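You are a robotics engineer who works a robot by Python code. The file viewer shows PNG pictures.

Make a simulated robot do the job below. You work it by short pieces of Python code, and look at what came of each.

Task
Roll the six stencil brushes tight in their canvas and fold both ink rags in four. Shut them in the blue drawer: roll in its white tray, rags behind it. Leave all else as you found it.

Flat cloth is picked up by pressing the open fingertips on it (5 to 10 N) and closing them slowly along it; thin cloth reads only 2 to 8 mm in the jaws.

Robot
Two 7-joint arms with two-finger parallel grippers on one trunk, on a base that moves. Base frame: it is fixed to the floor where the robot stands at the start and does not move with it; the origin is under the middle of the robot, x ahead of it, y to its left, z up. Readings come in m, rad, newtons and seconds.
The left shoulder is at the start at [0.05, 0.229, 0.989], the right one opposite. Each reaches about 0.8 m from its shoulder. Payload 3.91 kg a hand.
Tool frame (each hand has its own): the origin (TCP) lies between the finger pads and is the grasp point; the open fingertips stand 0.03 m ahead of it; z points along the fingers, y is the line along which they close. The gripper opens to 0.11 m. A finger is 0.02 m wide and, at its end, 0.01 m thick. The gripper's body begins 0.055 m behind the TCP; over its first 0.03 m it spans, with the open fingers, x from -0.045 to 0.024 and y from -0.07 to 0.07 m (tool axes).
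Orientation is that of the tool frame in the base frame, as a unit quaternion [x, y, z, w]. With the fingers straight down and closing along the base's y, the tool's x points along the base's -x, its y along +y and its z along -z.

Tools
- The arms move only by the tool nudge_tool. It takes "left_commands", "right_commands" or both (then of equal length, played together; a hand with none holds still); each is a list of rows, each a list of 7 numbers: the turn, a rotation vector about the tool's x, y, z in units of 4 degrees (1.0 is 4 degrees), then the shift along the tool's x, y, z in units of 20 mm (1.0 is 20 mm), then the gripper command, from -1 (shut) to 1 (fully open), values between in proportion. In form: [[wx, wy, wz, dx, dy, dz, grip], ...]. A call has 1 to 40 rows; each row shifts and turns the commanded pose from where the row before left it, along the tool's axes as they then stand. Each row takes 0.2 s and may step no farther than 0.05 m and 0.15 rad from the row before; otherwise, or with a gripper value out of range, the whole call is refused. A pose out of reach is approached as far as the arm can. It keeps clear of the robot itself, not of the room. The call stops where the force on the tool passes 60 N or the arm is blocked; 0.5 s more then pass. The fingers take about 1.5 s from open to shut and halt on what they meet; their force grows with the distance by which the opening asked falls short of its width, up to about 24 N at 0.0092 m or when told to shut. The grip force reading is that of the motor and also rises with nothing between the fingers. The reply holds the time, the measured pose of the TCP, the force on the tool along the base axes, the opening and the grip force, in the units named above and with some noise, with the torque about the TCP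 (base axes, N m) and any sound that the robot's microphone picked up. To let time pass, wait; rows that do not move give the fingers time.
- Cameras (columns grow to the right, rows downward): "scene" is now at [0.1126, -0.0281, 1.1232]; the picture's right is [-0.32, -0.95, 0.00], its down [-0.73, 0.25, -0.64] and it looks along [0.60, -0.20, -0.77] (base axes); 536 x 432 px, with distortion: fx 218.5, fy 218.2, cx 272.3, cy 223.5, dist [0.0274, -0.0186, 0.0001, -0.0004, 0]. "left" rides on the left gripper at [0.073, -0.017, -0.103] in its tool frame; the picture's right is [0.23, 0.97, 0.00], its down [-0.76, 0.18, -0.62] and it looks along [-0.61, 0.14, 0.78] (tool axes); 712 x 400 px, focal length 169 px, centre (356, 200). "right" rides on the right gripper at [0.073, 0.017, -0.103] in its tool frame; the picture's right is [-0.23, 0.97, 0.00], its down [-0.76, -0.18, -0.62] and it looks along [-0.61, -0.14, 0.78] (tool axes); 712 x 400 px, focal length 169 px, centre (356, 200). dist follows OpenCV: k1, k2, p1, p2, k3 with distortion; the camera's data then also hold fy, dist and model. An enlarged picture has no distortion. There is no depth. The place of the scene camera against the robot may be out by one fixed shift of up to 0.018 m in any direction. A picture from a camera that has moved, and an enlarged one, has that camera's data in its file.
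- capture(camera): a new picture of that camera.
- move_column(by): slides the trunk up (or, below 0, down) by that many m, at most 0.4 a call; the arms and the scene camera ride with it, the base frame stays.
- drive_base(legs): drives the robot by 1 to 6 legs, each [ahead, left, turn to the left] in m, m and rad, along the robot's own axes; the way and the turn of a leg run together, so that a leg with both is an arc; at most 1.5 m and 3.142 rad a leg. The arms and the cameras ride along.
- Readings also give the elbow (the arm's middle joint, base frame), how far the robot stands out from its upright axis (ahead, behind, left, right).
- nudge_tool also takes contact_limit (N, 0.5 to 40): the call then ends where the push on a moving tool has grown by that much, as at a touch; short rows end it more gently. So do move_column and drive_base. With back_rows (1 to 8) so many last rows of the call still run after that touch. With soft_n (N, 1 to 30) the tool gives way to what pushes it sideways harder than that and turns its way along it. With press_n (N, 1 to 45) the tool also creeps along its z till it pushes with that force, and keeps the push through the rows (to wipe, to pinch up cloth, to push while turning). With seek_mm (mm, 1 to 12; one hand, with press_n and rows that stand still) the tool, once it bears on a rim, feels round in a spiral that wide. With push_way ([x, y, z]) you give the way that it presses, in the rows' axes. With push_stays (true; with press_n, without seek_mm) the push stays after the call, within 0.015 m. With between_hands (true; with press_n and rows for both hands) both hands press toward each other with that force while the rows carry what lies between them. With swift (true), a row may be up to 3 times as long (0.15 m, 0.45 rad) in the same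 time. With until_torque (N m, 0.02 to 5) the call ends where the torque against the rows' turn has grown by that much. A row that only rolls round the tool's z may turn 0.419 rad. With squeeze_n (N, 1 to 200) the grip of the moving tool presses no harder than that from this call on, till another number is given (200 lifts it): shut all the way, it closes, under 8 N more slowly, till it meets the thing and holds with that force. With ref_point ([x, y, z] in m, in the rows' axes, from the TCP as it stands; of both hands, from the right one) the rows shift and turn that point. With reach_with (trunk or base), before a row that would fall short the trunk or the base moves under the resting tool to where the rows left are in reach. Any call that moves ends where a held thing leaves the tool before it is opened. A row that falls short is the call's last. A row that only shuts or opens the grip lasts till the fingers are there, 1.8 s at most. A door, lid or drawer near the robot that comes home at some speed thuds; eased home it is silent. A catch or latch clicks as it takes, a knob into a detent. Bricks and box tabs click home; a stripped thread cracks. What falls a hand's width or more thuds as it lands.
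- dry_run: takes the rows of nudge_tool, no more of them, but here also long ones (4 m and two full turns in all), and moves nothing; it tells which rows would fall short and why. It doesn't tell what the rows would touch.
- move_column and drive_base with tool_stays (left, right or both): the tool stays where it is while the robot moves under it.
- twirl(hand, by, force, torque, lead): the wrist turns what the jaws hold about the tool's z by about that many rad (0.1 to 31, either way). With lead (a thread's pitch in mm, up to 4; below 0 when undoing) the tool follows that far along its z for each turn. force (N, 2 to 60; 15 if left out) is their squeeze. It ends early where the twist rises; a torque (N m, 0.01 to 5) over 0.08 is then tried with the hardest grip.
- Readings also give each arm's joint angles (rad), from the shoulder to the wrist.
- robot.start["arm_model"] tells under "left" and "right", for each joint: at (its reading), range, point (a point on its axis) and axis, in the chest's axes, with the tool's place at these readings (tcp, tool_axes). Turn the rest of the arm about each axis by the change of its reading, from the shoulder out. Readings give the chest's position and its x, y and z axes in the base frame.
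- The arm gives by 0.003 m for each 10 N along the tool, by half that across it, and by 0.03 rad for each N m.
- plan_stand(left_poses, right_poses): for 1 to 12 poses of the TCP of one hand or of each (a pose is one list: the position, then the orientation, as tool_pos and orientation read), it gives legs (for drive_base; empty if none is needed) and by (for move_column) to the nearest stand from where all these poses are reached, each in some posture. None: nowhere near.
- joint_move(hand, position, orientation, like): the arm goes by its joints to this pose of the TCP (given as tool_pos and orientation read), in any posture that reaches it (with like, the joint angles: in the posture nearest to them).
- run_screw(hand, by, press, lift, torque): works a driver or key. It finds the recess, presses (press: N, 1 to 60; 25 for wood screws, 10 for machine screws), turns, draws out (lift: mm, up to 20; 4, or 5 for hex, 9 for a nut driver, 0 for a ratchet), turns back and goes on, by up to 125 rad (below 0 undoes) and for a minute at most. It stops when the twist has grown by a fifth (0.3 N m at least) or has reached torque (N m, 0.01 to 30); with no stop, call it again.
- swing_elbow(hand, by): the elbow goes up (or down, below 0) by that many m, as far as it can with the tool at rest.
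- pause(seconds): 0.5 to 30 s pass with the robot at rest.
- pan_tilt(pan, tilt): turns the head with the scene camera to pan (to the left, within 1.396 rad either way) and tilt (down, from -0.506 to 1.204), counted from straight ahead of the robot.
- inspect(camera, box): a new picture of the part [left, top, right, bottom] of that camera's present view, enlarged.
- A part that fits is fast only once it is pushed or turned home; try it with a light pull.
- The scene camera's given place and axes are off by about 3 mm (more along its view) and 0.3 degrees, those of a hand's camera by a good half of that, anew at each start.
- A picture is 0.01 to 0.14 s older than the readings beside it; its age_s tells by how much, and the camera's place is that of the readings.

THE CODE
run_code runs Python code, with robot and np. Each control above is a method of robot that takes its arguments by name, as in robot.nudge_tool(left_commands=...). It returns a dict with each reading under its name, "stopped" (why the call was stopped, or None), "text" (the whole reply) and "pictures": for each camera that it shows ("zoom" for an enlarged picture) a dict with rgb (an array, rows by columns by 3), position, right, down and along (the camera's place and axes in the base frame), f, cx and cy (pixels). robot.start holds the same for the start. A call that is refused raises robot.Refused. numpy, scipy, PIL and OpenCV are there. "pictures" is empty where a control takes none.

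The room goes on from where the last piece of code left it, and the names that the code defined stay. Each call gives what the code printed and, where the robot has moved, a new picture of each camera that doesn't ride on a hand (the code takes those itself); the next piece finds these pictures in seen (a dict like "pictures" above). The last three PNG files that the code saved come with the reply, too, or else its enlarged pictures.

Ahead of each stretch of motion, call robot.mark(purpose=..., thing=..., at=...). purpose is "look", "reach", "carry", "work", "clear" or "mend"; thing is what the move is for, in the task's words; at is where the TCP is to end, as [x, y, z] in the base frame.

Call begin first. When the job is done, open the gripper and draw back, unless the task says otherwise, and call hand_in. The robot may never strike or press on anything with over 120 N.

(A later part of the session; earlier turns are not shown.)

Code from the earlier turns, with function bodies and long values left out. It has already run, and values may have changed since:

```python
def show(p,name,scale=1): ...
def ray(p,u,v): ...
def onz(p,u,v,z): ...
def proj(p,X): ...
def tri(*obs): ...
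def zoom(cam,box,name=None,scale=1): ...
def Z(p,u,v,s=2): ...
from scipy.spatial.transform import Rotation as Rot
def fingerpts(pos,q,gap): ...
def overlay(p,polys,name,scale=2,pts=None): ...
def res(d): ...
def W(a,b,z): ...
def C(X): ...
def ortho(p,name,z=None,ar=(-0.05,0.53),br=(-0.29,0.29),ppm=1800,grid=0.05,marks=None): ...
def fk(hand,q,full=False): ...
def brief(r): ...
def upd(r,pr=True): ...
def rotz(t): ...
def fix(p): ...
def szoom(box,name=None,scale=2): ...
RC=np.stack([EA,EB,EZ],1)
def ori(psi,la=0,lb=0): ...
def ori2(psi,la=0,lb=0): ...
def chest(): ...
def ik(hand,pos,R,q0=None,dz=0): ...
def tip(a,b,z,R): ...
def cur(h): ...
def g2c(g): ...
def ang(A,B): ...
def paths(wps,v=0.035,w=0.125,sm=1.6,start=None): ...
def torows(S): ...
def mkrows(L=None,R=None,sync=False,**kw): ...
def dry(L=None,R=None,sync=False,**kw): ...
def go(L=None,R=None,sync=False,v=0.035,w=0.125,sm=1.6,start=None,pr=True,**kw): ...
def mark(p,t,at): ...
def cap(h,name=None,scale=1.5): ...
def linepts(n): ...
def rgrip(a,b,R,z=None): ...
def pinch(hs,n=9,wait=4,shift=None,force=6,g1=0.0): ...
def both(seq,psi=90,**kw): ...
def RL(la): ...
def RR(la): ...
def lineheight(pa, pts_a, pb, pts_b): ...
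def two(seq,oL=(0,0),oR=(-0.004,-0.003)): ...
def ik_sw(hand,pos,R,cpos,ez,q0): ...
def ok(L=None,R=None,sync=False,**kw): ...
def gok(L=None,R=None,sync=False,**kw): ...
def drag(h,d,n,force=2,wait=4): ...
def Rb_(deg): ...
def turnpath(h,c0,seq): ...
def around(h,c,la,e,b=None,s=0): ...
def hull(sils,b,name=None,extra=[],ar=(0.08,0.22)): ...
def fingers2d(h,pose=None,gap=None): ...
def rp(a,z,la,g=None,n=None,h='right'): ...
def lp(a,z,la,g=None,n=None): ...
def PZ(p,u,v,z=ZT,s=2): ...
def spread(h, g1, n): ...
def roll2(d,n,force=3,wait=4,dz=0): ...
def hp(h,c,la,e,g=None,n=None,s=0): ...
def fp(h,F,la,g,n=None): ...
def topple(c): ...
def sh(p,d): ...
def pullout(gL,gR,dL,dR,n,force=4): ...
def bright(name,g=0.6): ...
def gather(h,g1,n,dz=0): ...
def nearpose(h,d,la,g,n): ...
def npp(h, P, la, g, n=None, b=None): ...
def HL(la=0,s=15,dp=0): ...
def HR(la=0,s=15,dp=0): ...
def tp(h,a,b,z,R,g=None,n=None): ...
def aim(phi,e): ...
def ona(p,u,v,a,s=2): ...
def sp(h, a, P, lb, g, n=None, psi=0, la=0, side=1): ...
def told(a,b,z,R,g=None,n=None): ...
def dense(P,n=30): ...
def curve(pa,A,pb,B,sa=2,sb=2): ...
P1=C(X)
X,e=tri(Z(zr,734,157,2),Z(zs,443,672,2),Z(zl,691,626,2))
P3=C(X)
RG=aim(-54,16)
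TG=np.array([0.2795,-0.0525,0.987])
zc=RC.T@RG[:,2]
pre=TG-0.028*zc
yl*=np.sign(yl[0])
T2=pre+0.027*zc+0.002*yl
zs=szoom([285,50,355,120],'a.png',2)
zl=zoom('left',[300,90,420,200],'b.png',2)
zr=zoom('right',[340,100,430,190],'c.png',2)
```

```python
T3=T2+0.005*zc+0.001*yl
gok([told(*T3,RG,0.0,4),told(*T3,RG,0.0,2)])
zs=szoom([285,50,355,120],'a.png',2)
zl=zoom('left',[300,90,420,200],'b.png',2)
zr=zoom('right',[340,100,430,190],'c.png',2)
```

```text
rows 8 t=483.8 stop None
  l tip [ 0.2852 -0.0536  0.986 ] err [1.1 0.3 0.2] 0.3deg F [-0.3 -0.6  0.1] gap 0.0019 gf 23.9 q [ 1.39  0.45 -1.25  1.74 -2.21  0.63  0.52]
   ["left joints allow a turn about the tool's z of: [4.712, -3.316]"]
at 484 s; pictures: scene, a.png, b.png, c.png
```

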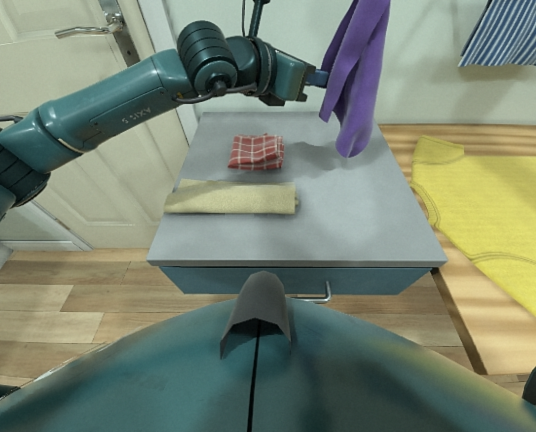

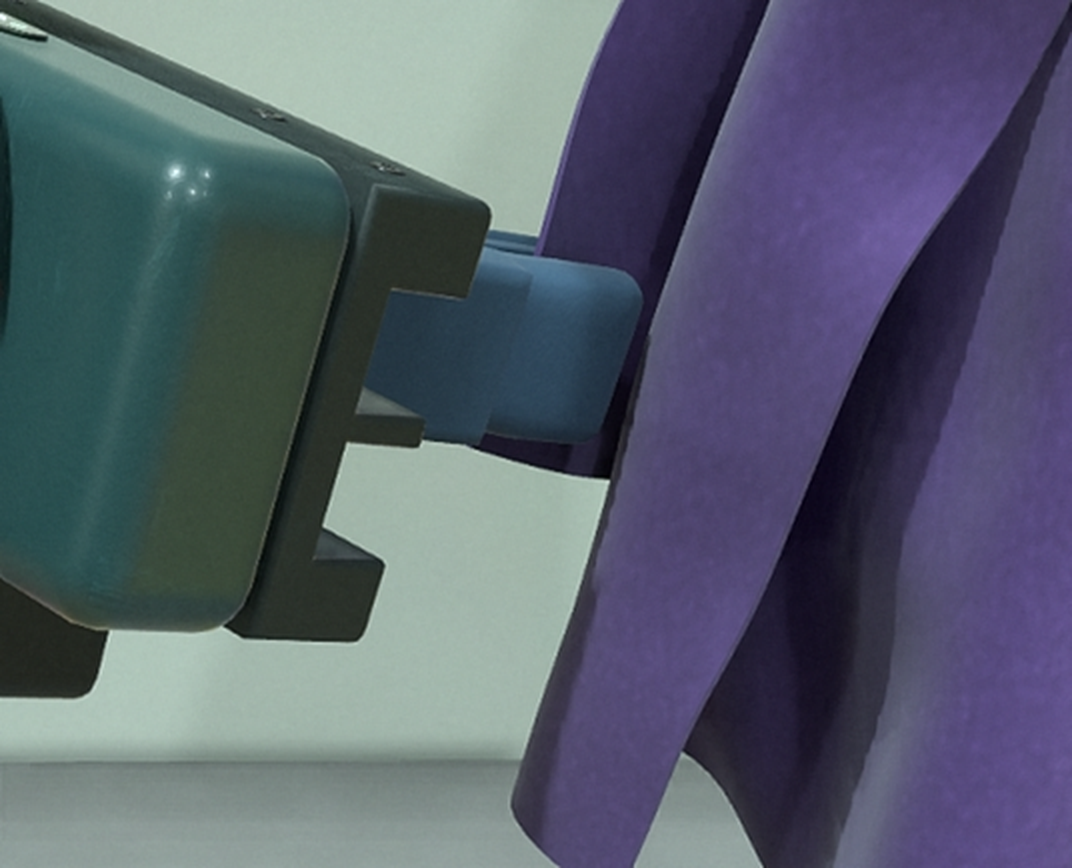

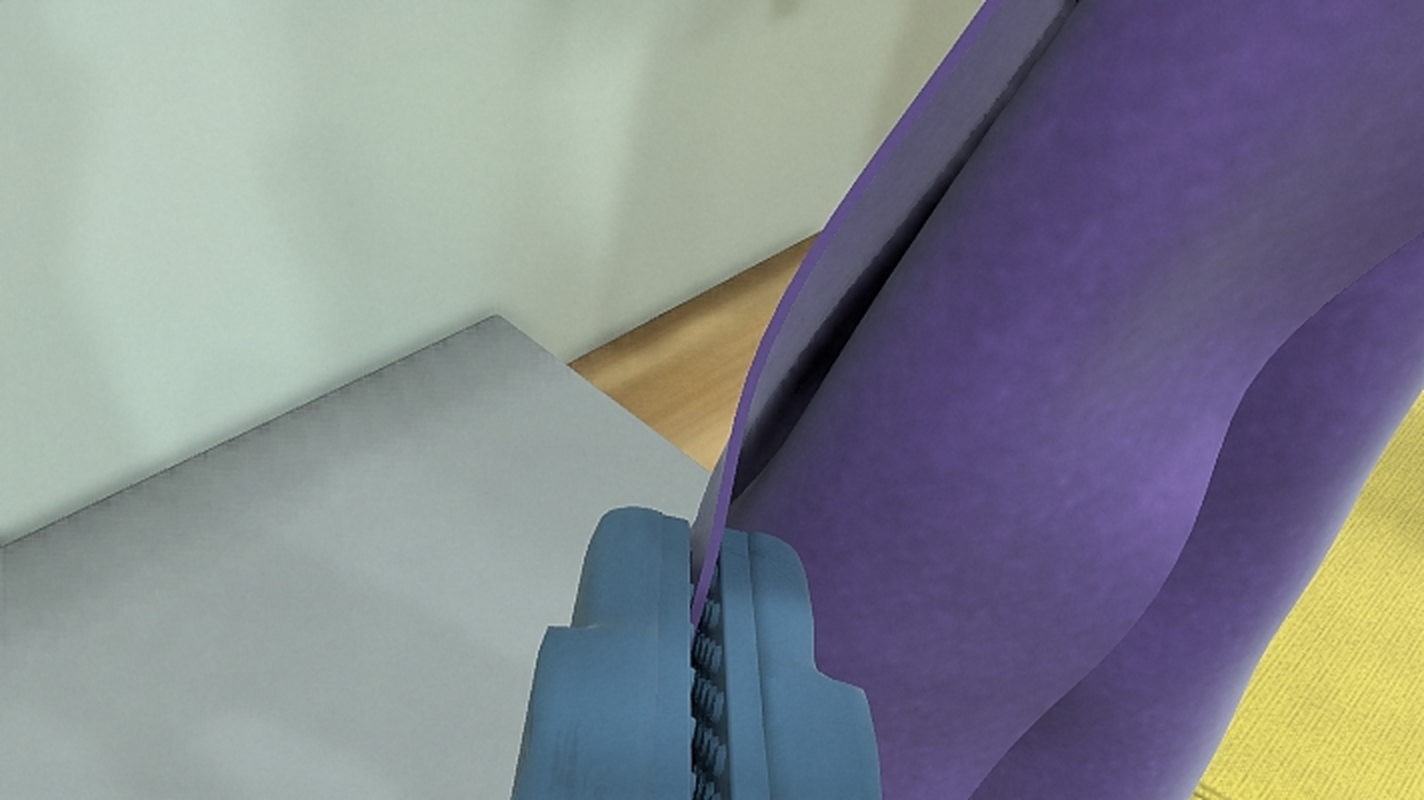

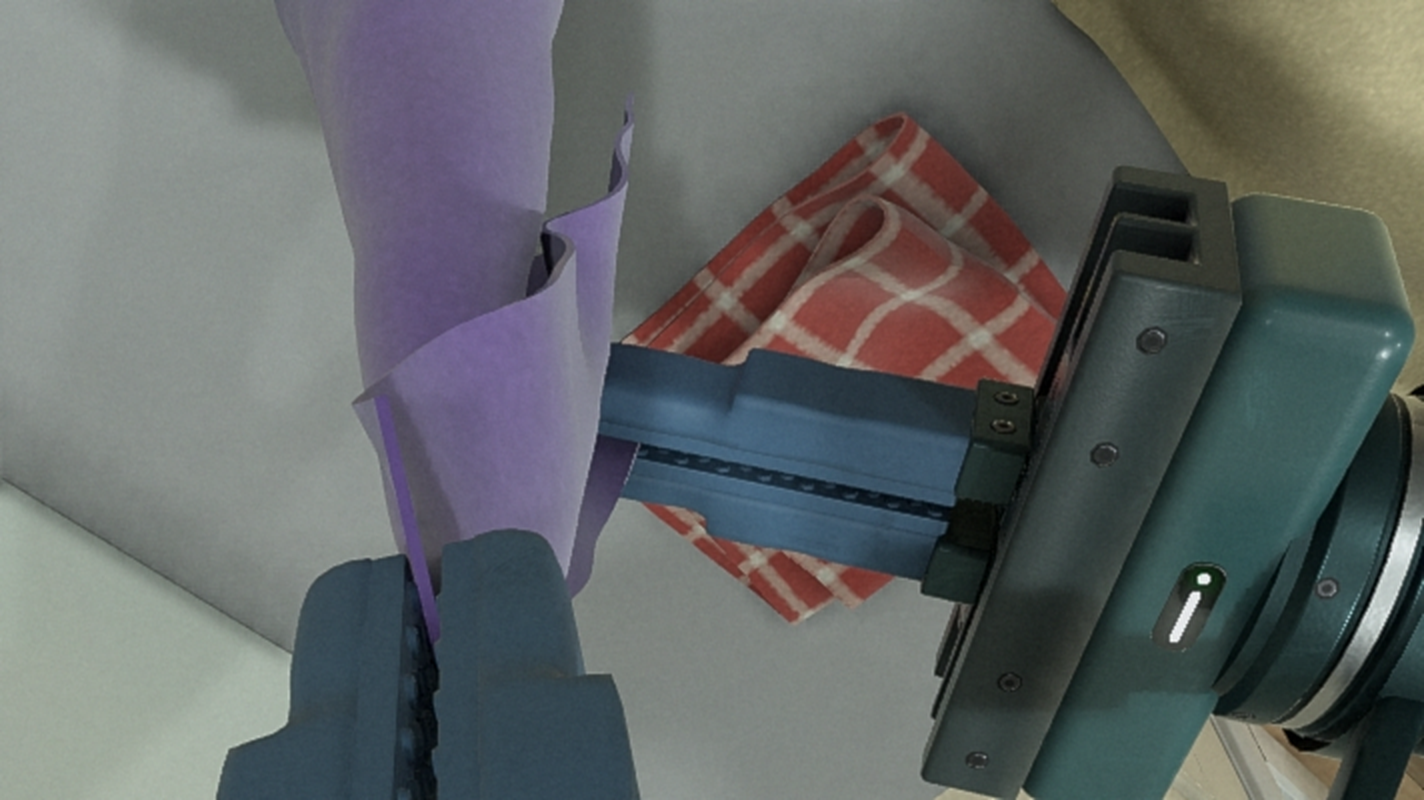

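```python
def HRo(la=0,lb=3): return ori2(-90,la,lb)
pL,RLm=cur('left');pR,RRm=cur('right')
tl0=C(pL+0.03*RLm[:,2]);tr0=C(pR+0.03*RRm[:,2])
tl1=np.array([0.20,-0.062,1.085]);tr1=np.array([0.197,-0.233,1.082])
from scipy.spatial.transform import Slerp
sl=Slerp([0,1],Rot.from_matrix([RLm,HL(-10,10)]));sr=Slerp([0,1],Rot.from_matrix([RRm,HRo(-10)]))
Lp=[];Rp=[]
for t in(0.33,0.66,1.0):
    m=(1-t)*(tl0+tr0)/2+t*(tl1+tr1)/2+np.array([0,0,0.012*np.sin(np.pi*t)]);d=(1-t)*(tl0-tr0)+t*(tl1-tr1);d*=(0.171-0.006*np.sin(np.pi*t))/np.linalg.norm(d)
    Lp.append(told(*(m+d/2),sl(t).as_matrix(),0.0,5));Rp.append(told(*(m-d/2),sr(t).as_matrix(),0.0,5))
    print(m+d/2,m-d/2,np.round(ik('left',*Lp[-1][:2])[0],2),np.round(ik('right',*Rp[-1][:2])[0],2))
for a_,z_,la in[(0.30,0.93,-5),(0.30,0.93,-15),(0.21,0.835,-30),(0.21,0.835,-20),(0.21,0.835,-40)]:
    print(a_,z_,la,[ (np.round(x[0],2),'%.4f'%x[1]) for x in(ik('left',*told(a_,-0.06,z_,HL(la,10))[:2]),ik('right',*told(a_,-0.24,z_,HRo(la))[:2]))])
print(ok(Lp,Rp,sync=True))
```

```text
[ 0.259  -0.0486  1.0209] [ 0.2305 -0.1614  1.1391] [ 1.61  0.36 -1.19  1.61 -1.74  1.04  0.09] [ 2.55  0.37 -2.25  1.02 -0.73  1.74  2.48]
[ 0.2301 -0.0487  1.058 ] [ 0.2139 -0.2031  1.116 ] [ 1.79  0.15 -1.13  1.33 -1.57  1.5  -0.17] [ 2.6   0.52 -2.26  1.23 -0.84  1.69  2.29]
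[ 0.2   -0.062  1.085] [ 0.197 -0.233  1.082] [ 1.97 -0.16 -1.11  0.9  -1.58  1.89 -0.46] [ 2.63  0.66 -2.27  1.45 -0.95  1.63  2.13]
0.3 0.93 -5 [(array([ 1.72, -0.31, -1.13,  0.44, -1.8 ,  1.68, -0.83]), '0.0000'), (array([ 2.22,  0.51, -2.36,  1.17, -0.97,  1.39,  1.98]), '0.0000')]
0.3 0.93 -15 [(array([ 1.69, -0.13, -1.29,  0.86, -1.77,  1.56, -0.62]), '0.0000'), (array([ 2.32,  0.6 , -2.39,  1.4 , -1.1 ,  1.19,  2.11]), '0.0000')]
0.21 0.835 -30 [(array([ 1.67,  0.09, -1.65,  1.65, -2.01,  1.33,  0.02]), '0.0000'), (array([ 2.35,  0.97, -2.48,  2.12, -1.86,  0.96,  2.76]), '0.0000')]
0.21 0.835 -20 [(array([ 1.62,  0.08, -1.55,  1.52, -1.85,  1.38, -0.13]), '0.0000'), (array([ 2.38,  0.84, -2.53,  1.98, -1.53,  0.96,  2.55]), '0.0000')]
0.21 0.835 -40 [(array([ 1.69,  0.08, -1.73,  1.76, -2.21,  1.33,  0.18]), '0.0000'), (array([ 2.26,  1.09, -2.41,  2.24, -2.2 ,  1.  ,  2.94]), '0.0000')]
True
at 484 s; pictures: scene
```

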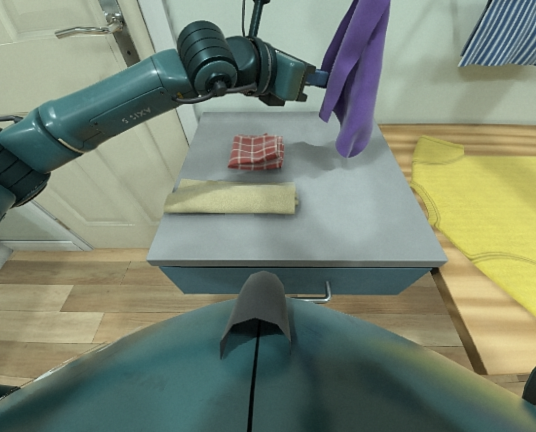

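```python
mark('work','purple rag, spread',Lp[-1][0])
go(Lp,Rp,sync=True)
zs=szoom([270,0,500,190],'a.png',2)
pl=cap('left','b.png',1.5)
pr_=cap('right','c.png',1.5)
```

```text
rows 17 t=487.9 stop None
  l tip [ 0.1991 -0.0614  1.0851] err [-1.   0.7  0.1] 0.1deg F [-0.1 -0.6 -0.1] gap 0.0019 gf 24.0 q [ 2.08 -0.11 -1.34  0.91 -1.33  1.76 -0.47]
  r tip [ 0.1974 -0.233   1.0822] err [ 0.4 -0.2  0.2] 0.3deg F [-0.6 -0.2  0.2] gap 0.0019 gf 23.7 q [ 2.57  0.7  -2.16  1.45 -1.02  1.68  2.16]
   ["left joints allow a turn about the tool's z of: [2.443, -3.491]", "right joints allow a turn about the tool's z of: [0.873, -5.236]"]
at 489 s; pictures: scene, a.png, b.png, c.png
```

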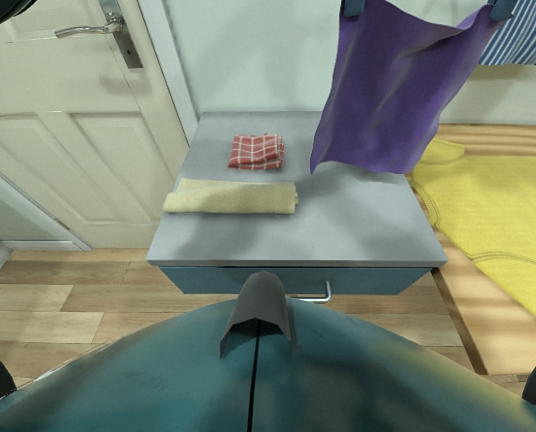

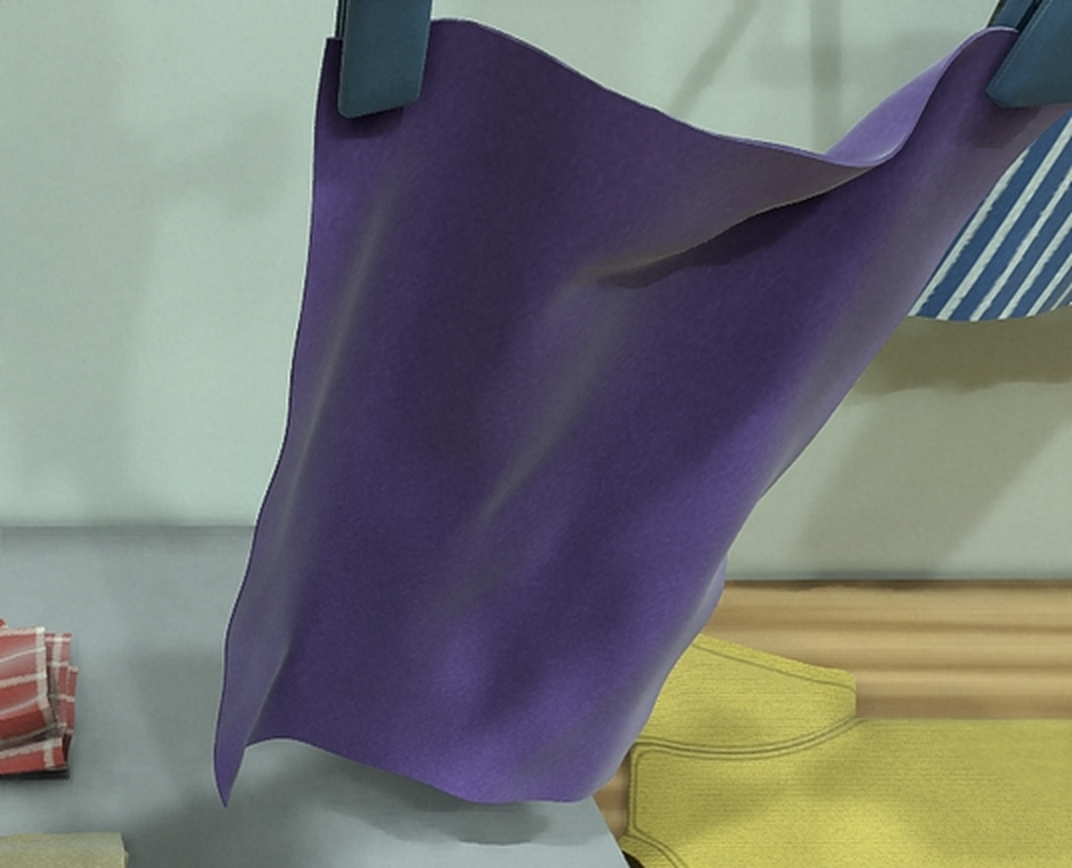

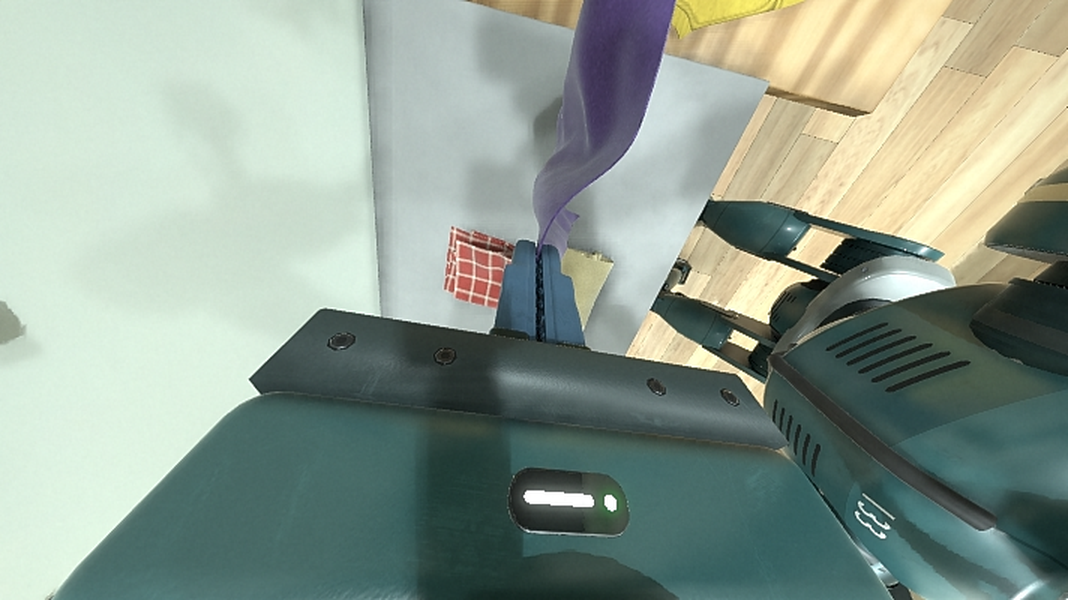

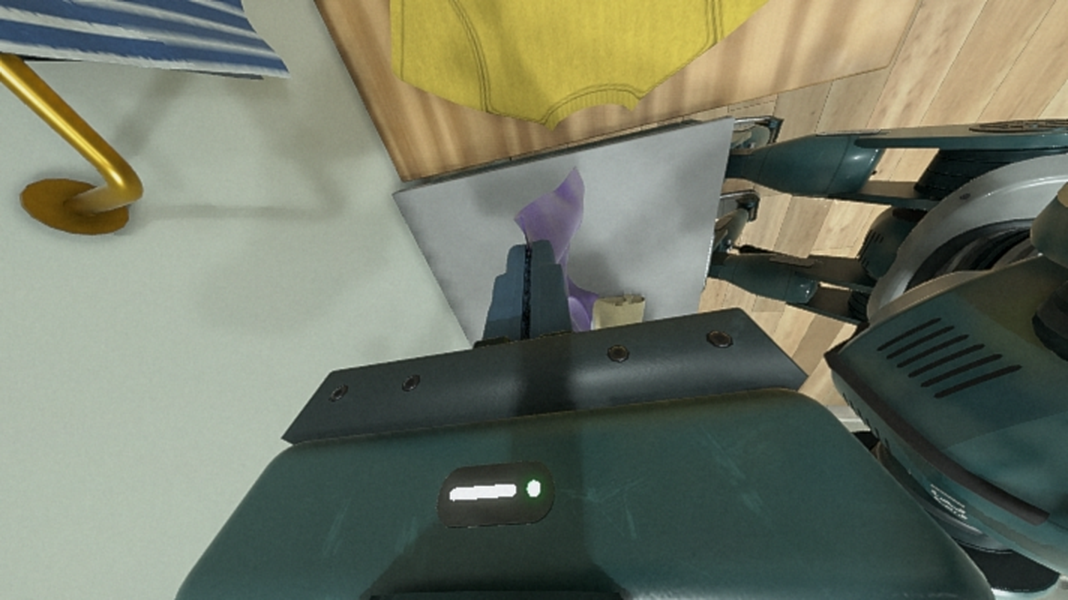

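```python
gok([told(0.20,-0.051,1.083,HL(-10,14),0.0,4)],[told(0.197,-0.238,1.080,HRo(-10,3),0.0,4)],sync=True)
zs=szoom([280,0,536,200],'a.png',2)
zl=zoom('left',[300,0,480,180],'b.png',1.5)
zr=zoom('right',[290,90,450,230],'c.png',1.5)
```

```text
rows 6 t=492.5 stop None
  l tip [ 0.2003 -0.0514  1.0828] err [ 0.2 -0.3 -0.3] 0.3deg F [ 0.2 -0.4 -0.1] gap 0.0019 gf 23.6 q [ 2.05 -0.02 -1.31  1.02 -1.32  1.71 -0.44]
  r tip [ 0.1971 -0.2381  1.0798] err [ 0.1  0.  -0.2] 0.3deg F [-0.7 -0.1  0.2] gap 0.0019 gf 24.3 q [ 2.57  0.7  -2.17  1.46 -1.03  1.68  2.15]
   ["left joints allow a turn about the tool's z of: [2.443, -3.491]", "right joints allow a turn about the tool's z of: [0.873, -5.236]"]
at 493 s; pictures: scene, a.png, b.png, c.png
```

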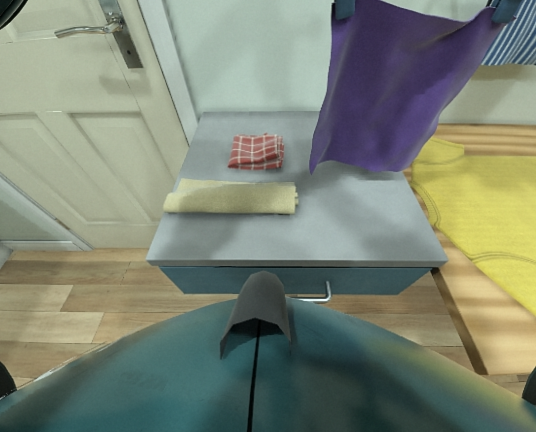

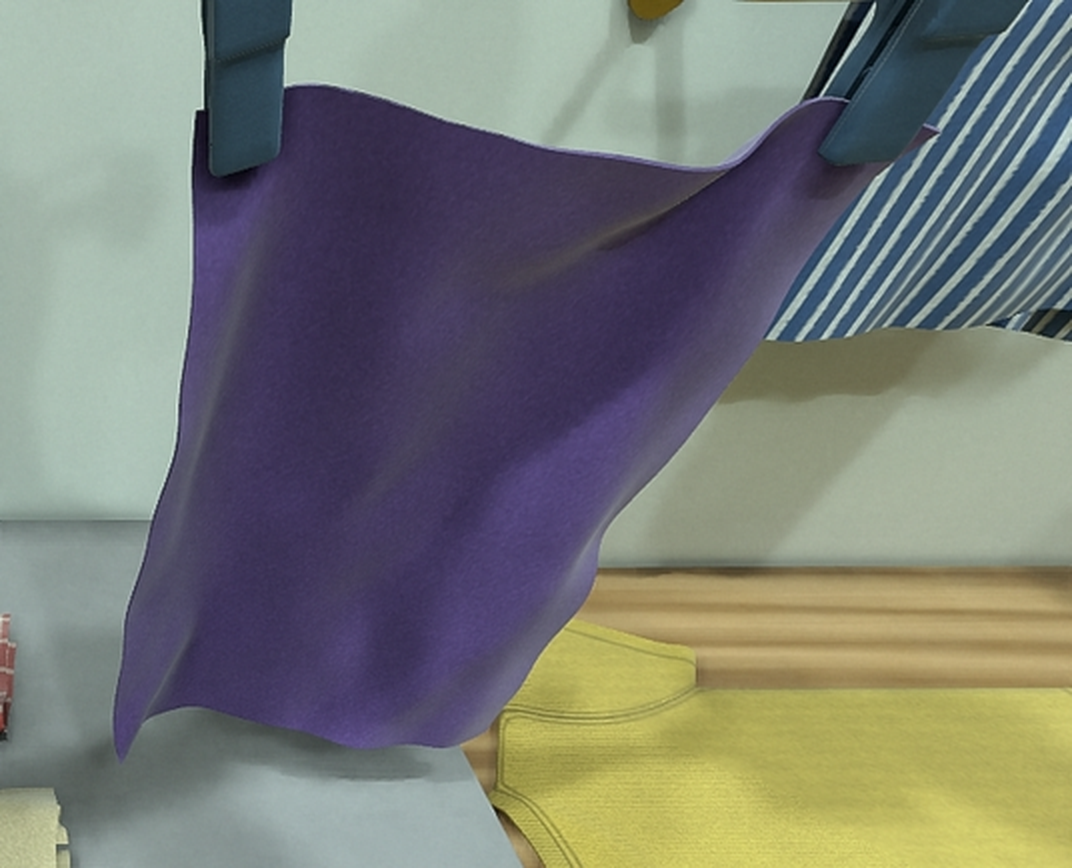

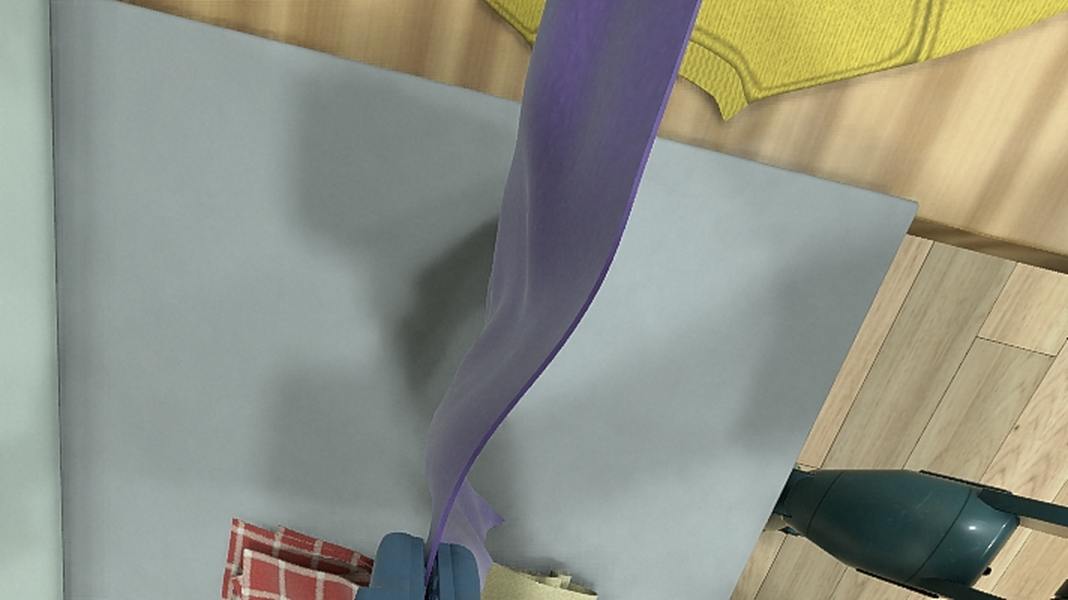

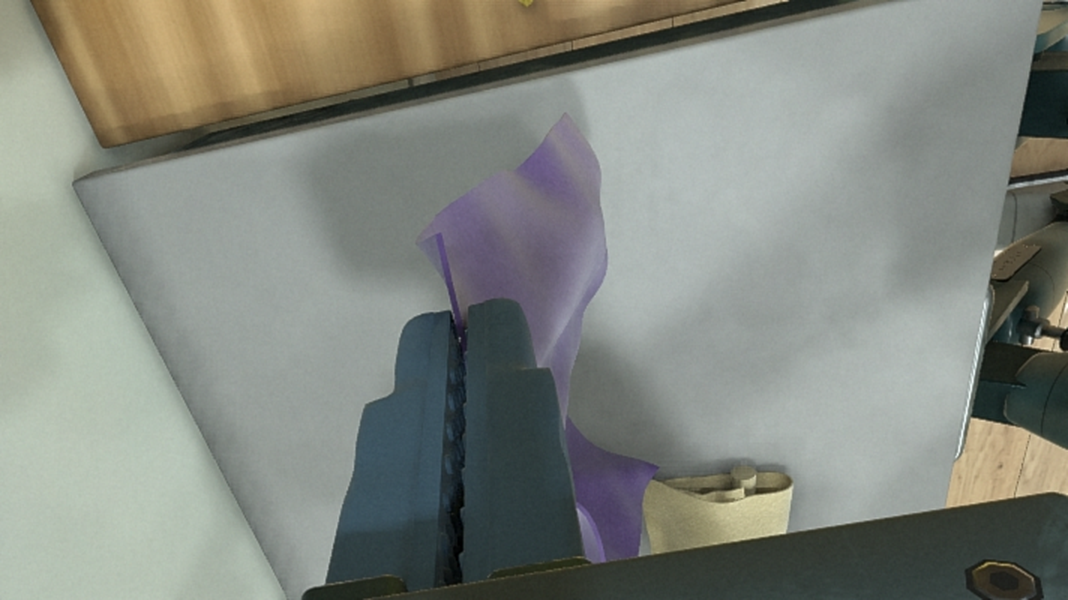

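```python
X,e=tri(Z(zs,122,760,2),Z(zl,502,521,1.5),Z(zr,659,467,1.5));print('bottom left',C(X),e)
Bs=[(350,748),(400,744),(450,748),(490,728),(520,690),(545,645),(585,600),(600,560),(605,530),(650,480),(720,395),(770,330),(850,210),(900,160),(940,132)]
Bd=dense(Bs)
for uv in[(566,113),(505,170),(418,242),(440,235),(600,165),(606,265)]:
    r=sorted((round(sum(tri(Z(zr,*uv,1.5),Z(zs,x,y,2))[1]),4),i) for i,(x,y) in enumerate(Bd))[:40:8]
    print(uv,[(e,tuple(np.round(Bd[i])),np.round(C(tri(Z(zr,*uv,1.5),Z(zs,*Bd[i],2))[0]),3).tolist()) for e,i in r][:3])
print('top left corner',ona(zs,196,110,0.197),'top right',ona(zs,940,132,0.197))
zs2=szoom([370,110,450,190],'a.png',2)
```

```text
bottom left [ 0.1704 -0.04    0.8571] [0.001, 0.0009, 0.0017]
(566, 113) [(0.0, (np.float64(485.0), np.float64(731.0)), [0.197, -0.238, 0.854]), (0.0002, (np.float64(504.0), np.float64(710.0)), [0.195, -0.24, 0.868]), (0.0006, (np.float64(487.0), np.float64(729.0)), [0.196, -0.238, 0.855])]
(505, 170) [(0.0, (np.float64(375.0), np.float64(746.0)), [0.238, -0.208, 0.809]), (0.0004, (np.float64(638.0), np.float64(493.0)), [0.205, -0.247, 0.973]), (0.0006, (np.float64(636.0), np.float64(495.0)), [0.205, -0.247, 0.973])]
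(418, 242) [(0.0016, (np.float64(897.0), np.float64(163.0)), [0.203, -0.262, 1.078]), (0.0018, (np.float64(893.0), np.float64(167.0)), [0.203, -0.262, 1.077]), (0.002, (np.float64(887.0), np.float64(173.0)), [0.203, -0.261, 1.076])]
(440, 235) [(0.0, (np.float64(933.0), np.float64(137.0)), [0.197, -0.264, 1.085]), (0.0002, (np.float64(937.0), np.float64(134.0)), [0.196, -0.264, 1.086]), (0.0006, (np.float64(852.0), np.float64(208.0)), [0.202, -0.258, 1.066])]
(600, 165) [(0.0, (np.float64(544.0), np.float64(646.0)), [0.18, -0.228, 0.916]), (0.0004, (np.float64(549.0), np.float64(640.0)), [0.18, -0.229, 0.919]), (0.0006, (np.float64(558.0), np.float64(630.0)), [0.179, -0.23, 0.924])]
(606, 265) [(0.0, (np.float64(727.0), np.float64(386.0)), [0.173, -0.23, 1.025]), (0.0006, (np.float64(733.0), np.float64(378.0)), [0.173, -0.231, 1.027]), (0.0012, (np.float64(742.0), np.float64(367.0)), [0.173, -0.232, 1.03])]
top left corner [ 0.197  -0.0317  1.0909] top right [ 0.197  -0.2653  1.086 ]
at 493 s; pictures: a.png
```

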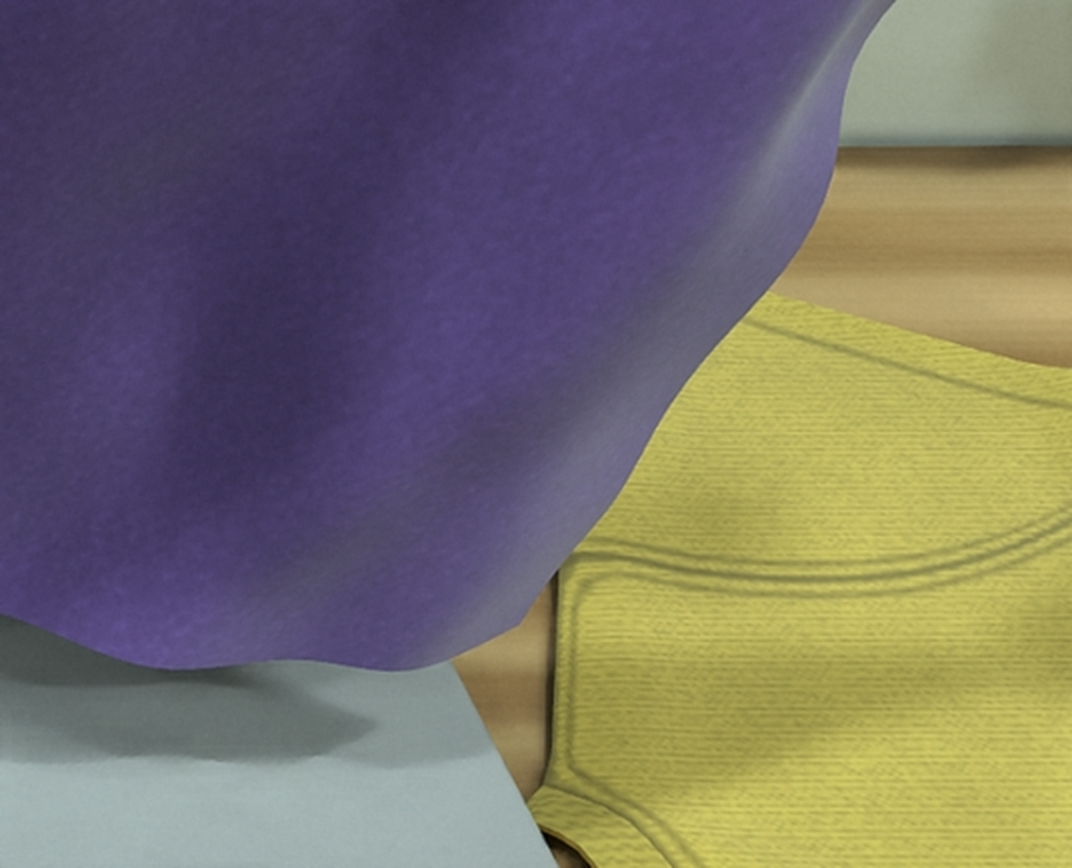

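```python
BLp,BRp=-0.041,-0.2375
def two(a,z,la,n=None,g=0.0,s=6,lb=10,dl=0,dr=0,bl=None,br=None):
    return (told(a+dl,BLp if bl is None else bl,z,HL(la,s),g,n),told(a-0.003+dr,BRp if br is None else br,z-0.003,HRo(la,lb),g,n))
P=[two(0.207,1.065,-10,3),two(0.228,1.040,-10,2),two(0.258,1.012,-11,3)]
mark('work','purple rag, first fold',two(0.32,0.935,-12)[0][0])
gok([x[0] for x in P],[x[1] for x in P],sync=True)
zs=szoom([280,10,500,200],'a.png',2)
zl=zoom('left',[280,0,500,180],'b.png',1.5)
zr=zoom('right',[290,60,490,230],'c.png',1.5)
```

```text
rows 10 t=495.4 stop None
  l tip [ 0.2584 -0.0413  1.0124] err [ 0.5 -0.3  0.4] 0.2deg F [ 0.2 -0.4 -0.2] gap 0.0019 gf 24.0 q [ 1.96 -0.12 -1.45  0.84 -1.43  1.69 -0.59]
  r tip [ 0.255  -0.2375  1.0089] err [ 0.1 -0.2 -0. ] 0.4deg F [-0.9 -0.5  0.3] gap 0.0019 gf 24.1 q [ 2.37  0.63 -2.16  1.41 -1.2   1.57  2.18]
   ["left joints allow a turn about the tool's z of: [2.269, -3.665]", "right joints allow a turn about the tool's z of: [0.873, -5.236]"]
at 496 s; pictures: scene, a.png, b.png, c.png
```

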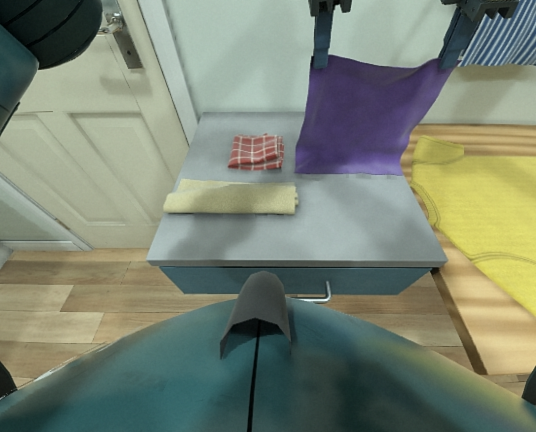

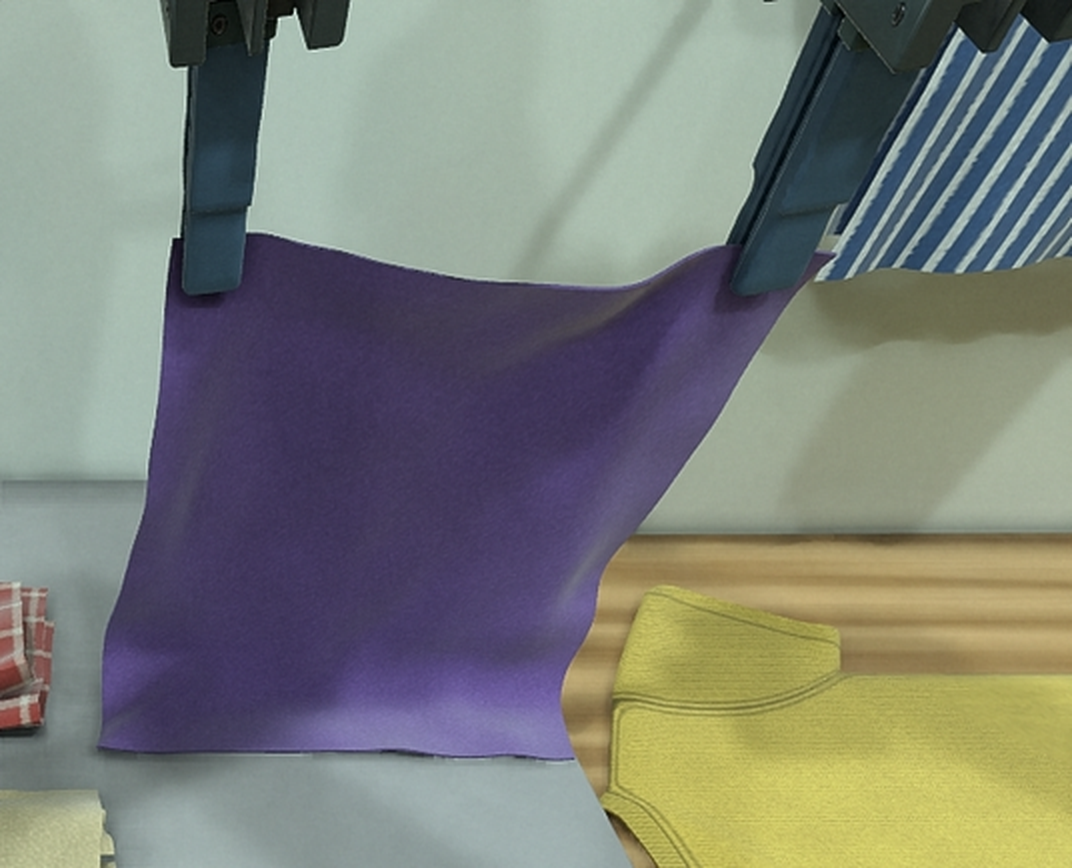

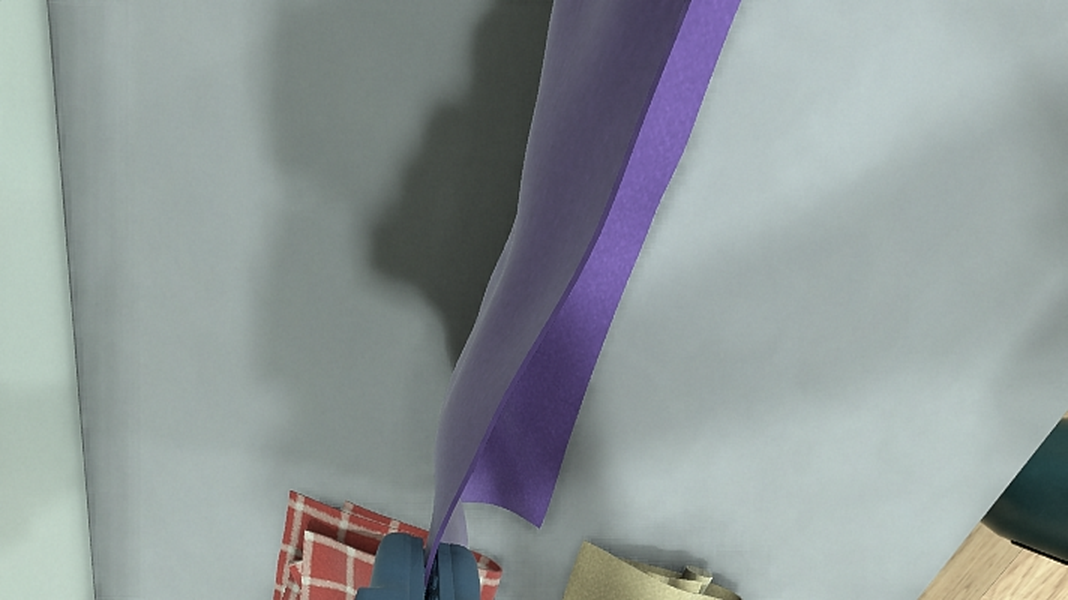

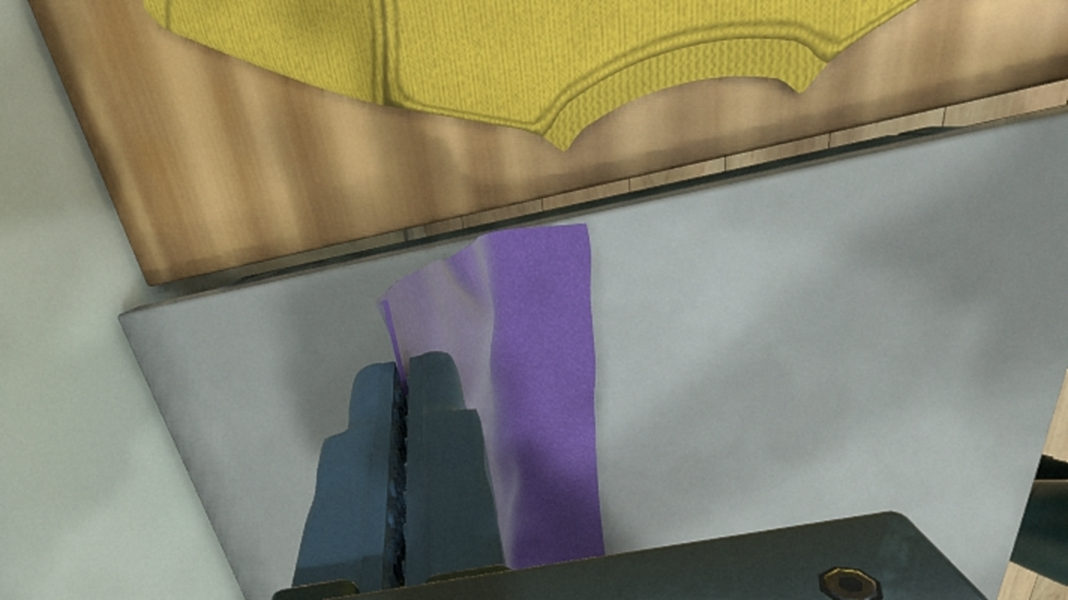

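```python
print('BL',PZ(zs,98,747,0.824),PZ(zl,541,527,0.8245,1.5));print('BR',PZ(zs,574,758,0.824),PZ(zr,587,225,0.8215,1.5))
print('edge',PZ(zr,700,196,0.8195,1.5),PZ(zr,300,275,0.8195,1.5),PZ(zs,620,845,0.822))
print('top corners',ona(zs,173,239,0.256),ona(zs,838,254,0.256),'hem at grips',ona(zs,250,234,0.256),ona(zs,725,245,0.256),'tips',ona(zs,212,293,0.248),ona(zs,762,294,0.248))
print('shirt',PZ(zr,563,150,0.782,1.5),PZ(zr,385,105,0.782,1.5),PZ(zr,165,25,0.782,1.5))
```

```text
BL [ 0.2152 -0.0103  0.824 ] [ 0.2098 -0.0118  0.8245]
BR [ 0.2074 -0.2456  0.824 ] [ 0.2082 -0.2439  0.8215]
edge [ 0.1578 -0.2457  0.8195] [ 0.3632 -0.2496  0.8195] [ 0.1497 -0.2474  0.822 ]
top corners [ 0.256  -0.0238  1.0229] [ 0.256  -0.2662  1.0185] hem at grips [ 0.256  -0.0512  1.0244] [ 0.256  -0.2235  1.0212] tips [ 0.248  -0.0393  1.0088] [ 0.248  -0.2411  1.0086]
shirt [ 0.2164 -0.2771  0.782 ] [ 0.3041 -0.3186  0.782 ] [ 0.4134 -0.3822  0.782 ]
at 496 s; pictures: none, as the robot has not moved
```

```python
P=[two(0.290,0.980,-12,3,bl=-0.036,br=-0.233),two(0.315,0.952,-13,3,bl=-0.031,br=-0.228),two(0.328,0.930,-14,3,bl=-0.029,br=-0.226)]
gok([x[0] for x in P],[x[1] for x in P],sync=True)
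zs=szoom([275,50,455,200],'a.png',2)
zl=zoom('left',[280,0,560,200],'b.png',1.5)
zr=zoom('right',[290,60,530,230],'c.png',1.5)
```

```text
rows 11 t=498.6 stop None
  l tip [ 0.3286 -0.0283  0.93  ] err [ 0.5  0.8 -0. ] 0.2deg F [ 0.4 -0.7 -0.1] gap 0.0019 gf 24.0 q [ 1.8  -0.16 -1.54  0.66 -1.53  1.5  -0.76]
  r tip [ 0.326  -0.2267  0.9269] err [ 1.  -0.7 -0.2] 0.3deg F [-0.7 -0.3  0.5] gap 0.0019 gf 23.6 q [ 2.14  0.52 -2.18  1.25 -1.29  1.36  2.18]
   ["left joints allow a turn about the tool's z of: [2.094, -3.665]", "right joints allow a turn about the tool's z of: [0.873, -5.061]"]
at 499 s; pictures: scene, a.png, b.png, c.png
```

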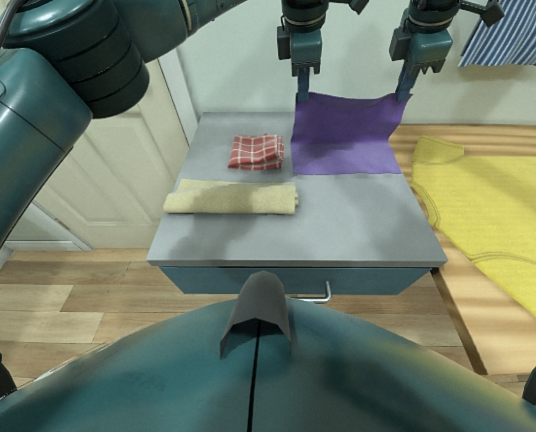

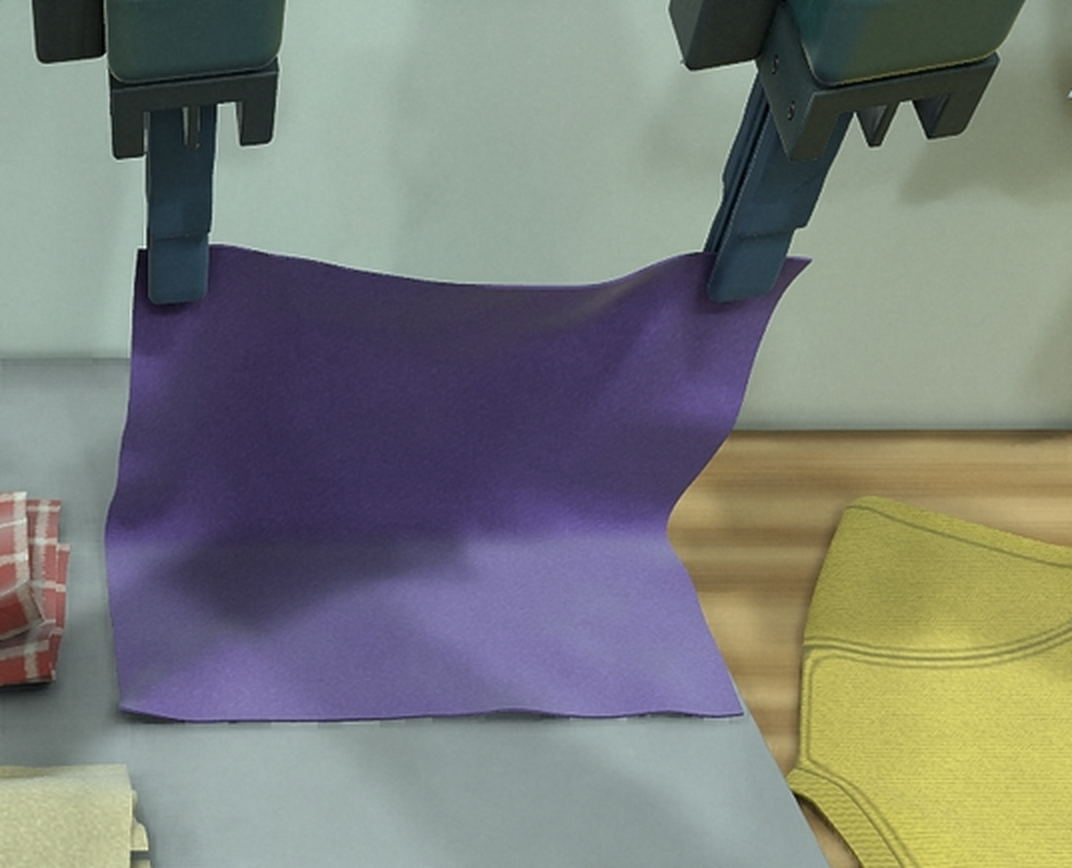

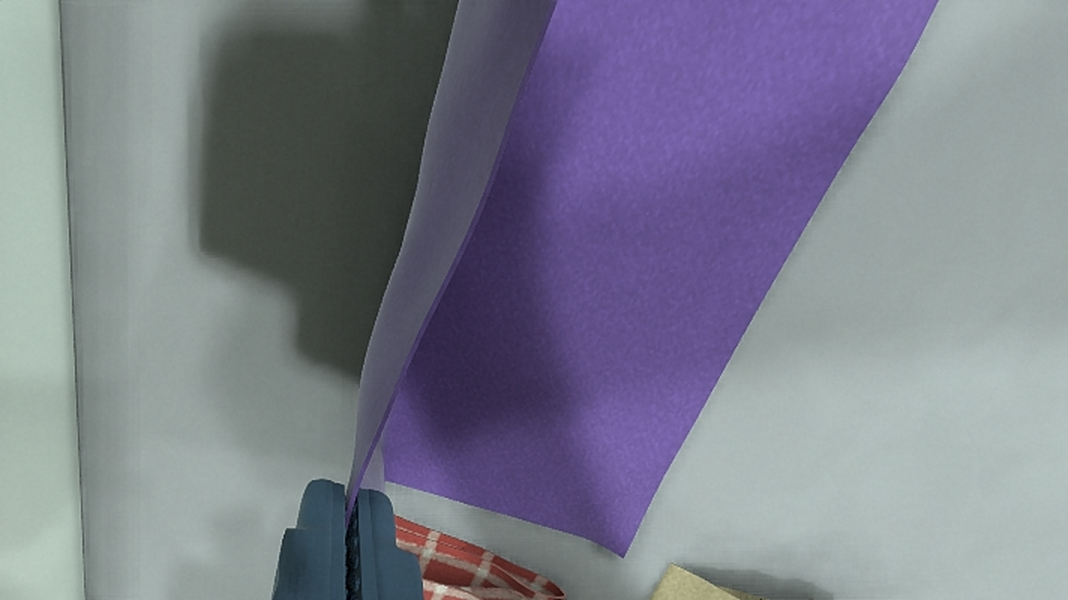

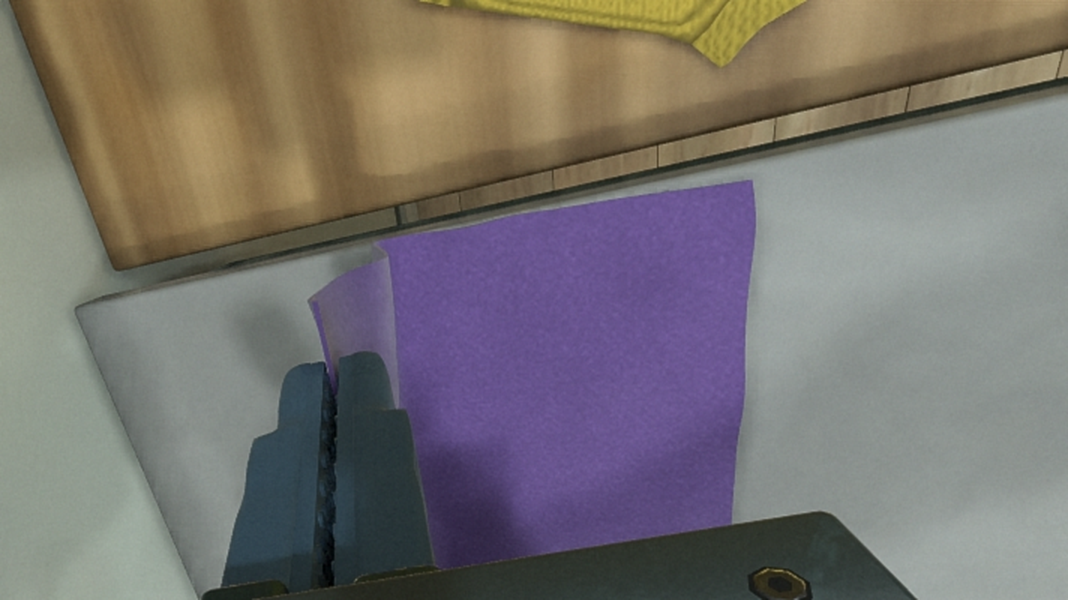

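```python
print('BL',C(tri(Z(zs,120,709,2),Z(zl,625,557,1.5))[0]),'BR',PZ(zs,745,714,0.824),PZ(zr,752,181,0.8215,1.5))
print('hem mid',PZ(zs,330,718,0.824),PZ(zs,600,716,0.824),PZ(zl,770,290,0.8245,1.5),PZ(zr,735,500,0.8215,1.5))
print('bend',PZ(zs,106,540,0.826),PZ(zs,400,535,0.826),PZ(zs,667,535,0.826),PZ(zl,387,481,0.826,1.5),PZ(zr,378,243,0.824,1.5))
print('top corners',ona(zs,137,250,0.325),ona(zs,812,258,0.325))
```

```text
BL [ 0.2068 -0.008   0.8304] BR [ 0.2125 -0.2447  0.824 ] [ 0.2139 -0.2422  0.8215]
hem mid [ 0.21   -0.0869  0.824 ] [ 0.2113 -0.1894  0.824 ] [ 0.2081 -0.1183  0.8245] [ 0.2112 -0.123   0.8215]
bend [ 0.3223 -0.0074  0.826 ] [ 0.3263 -0.1346  0.826 ] [ 0.3265 -0.2499  0.826 ] [ 0.3238 -0.0101  0.826 ] [ 0.3367 -0.2484  0.824 ]
top corners [ 0.325  -0.011   0.9409] [ 0.325  -0.2542  0.9384]
at 499 s; pictures: none, as the robot has not moved
```

```python
BLp,BRp=-0.026,-0.2225
P=[two(0.303,0.926,-17,2),two(0.272,0.912,-21,3),two(0.246,0.886,-25,3)]
mark('work','purple rag, first fold',two(0.225,0.833,-30)[0][0])
gok([x[0] for x in P],[x[1] for x in P],sync=True)
zs=szoom([275,70,445,200],'a.png',2)
zl=zoom('left',[230,0,530,220],'b.png',1.5)
zr=zoom('right',[240,50,500,230],'c.png',1.5)
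```

```text
rows 10 t=501.2 stop None
  l tip [ 0.2452 -0.0266  0.8863] err [-0.8 -0.6  0.3] 0.1deg F [-0.3 -0.7 -0.1] gap 0.0019 gf 24.3 q [ 1.8   0.12 -1.64  1.48 -1.74  1.36 -0.19]
  r tip [ 0.2426 -0.2218  0.8832] err [-0.4  0.6  0.2] 0.2deg F [-0.7 -0.1  0.3] gap 0.0019 gf 23.8 q [ 2.21  0.82 -2.17  1.9  -1.68  1.25  2.64]
   ["left joints allow a turn about the tool's z of: [2.793, -3.665]", "right joints allow a turn about the tool's z of: [0.349, -5.585]"]
at 501 s; pictures: scene, a.png, b.png, c.png
```

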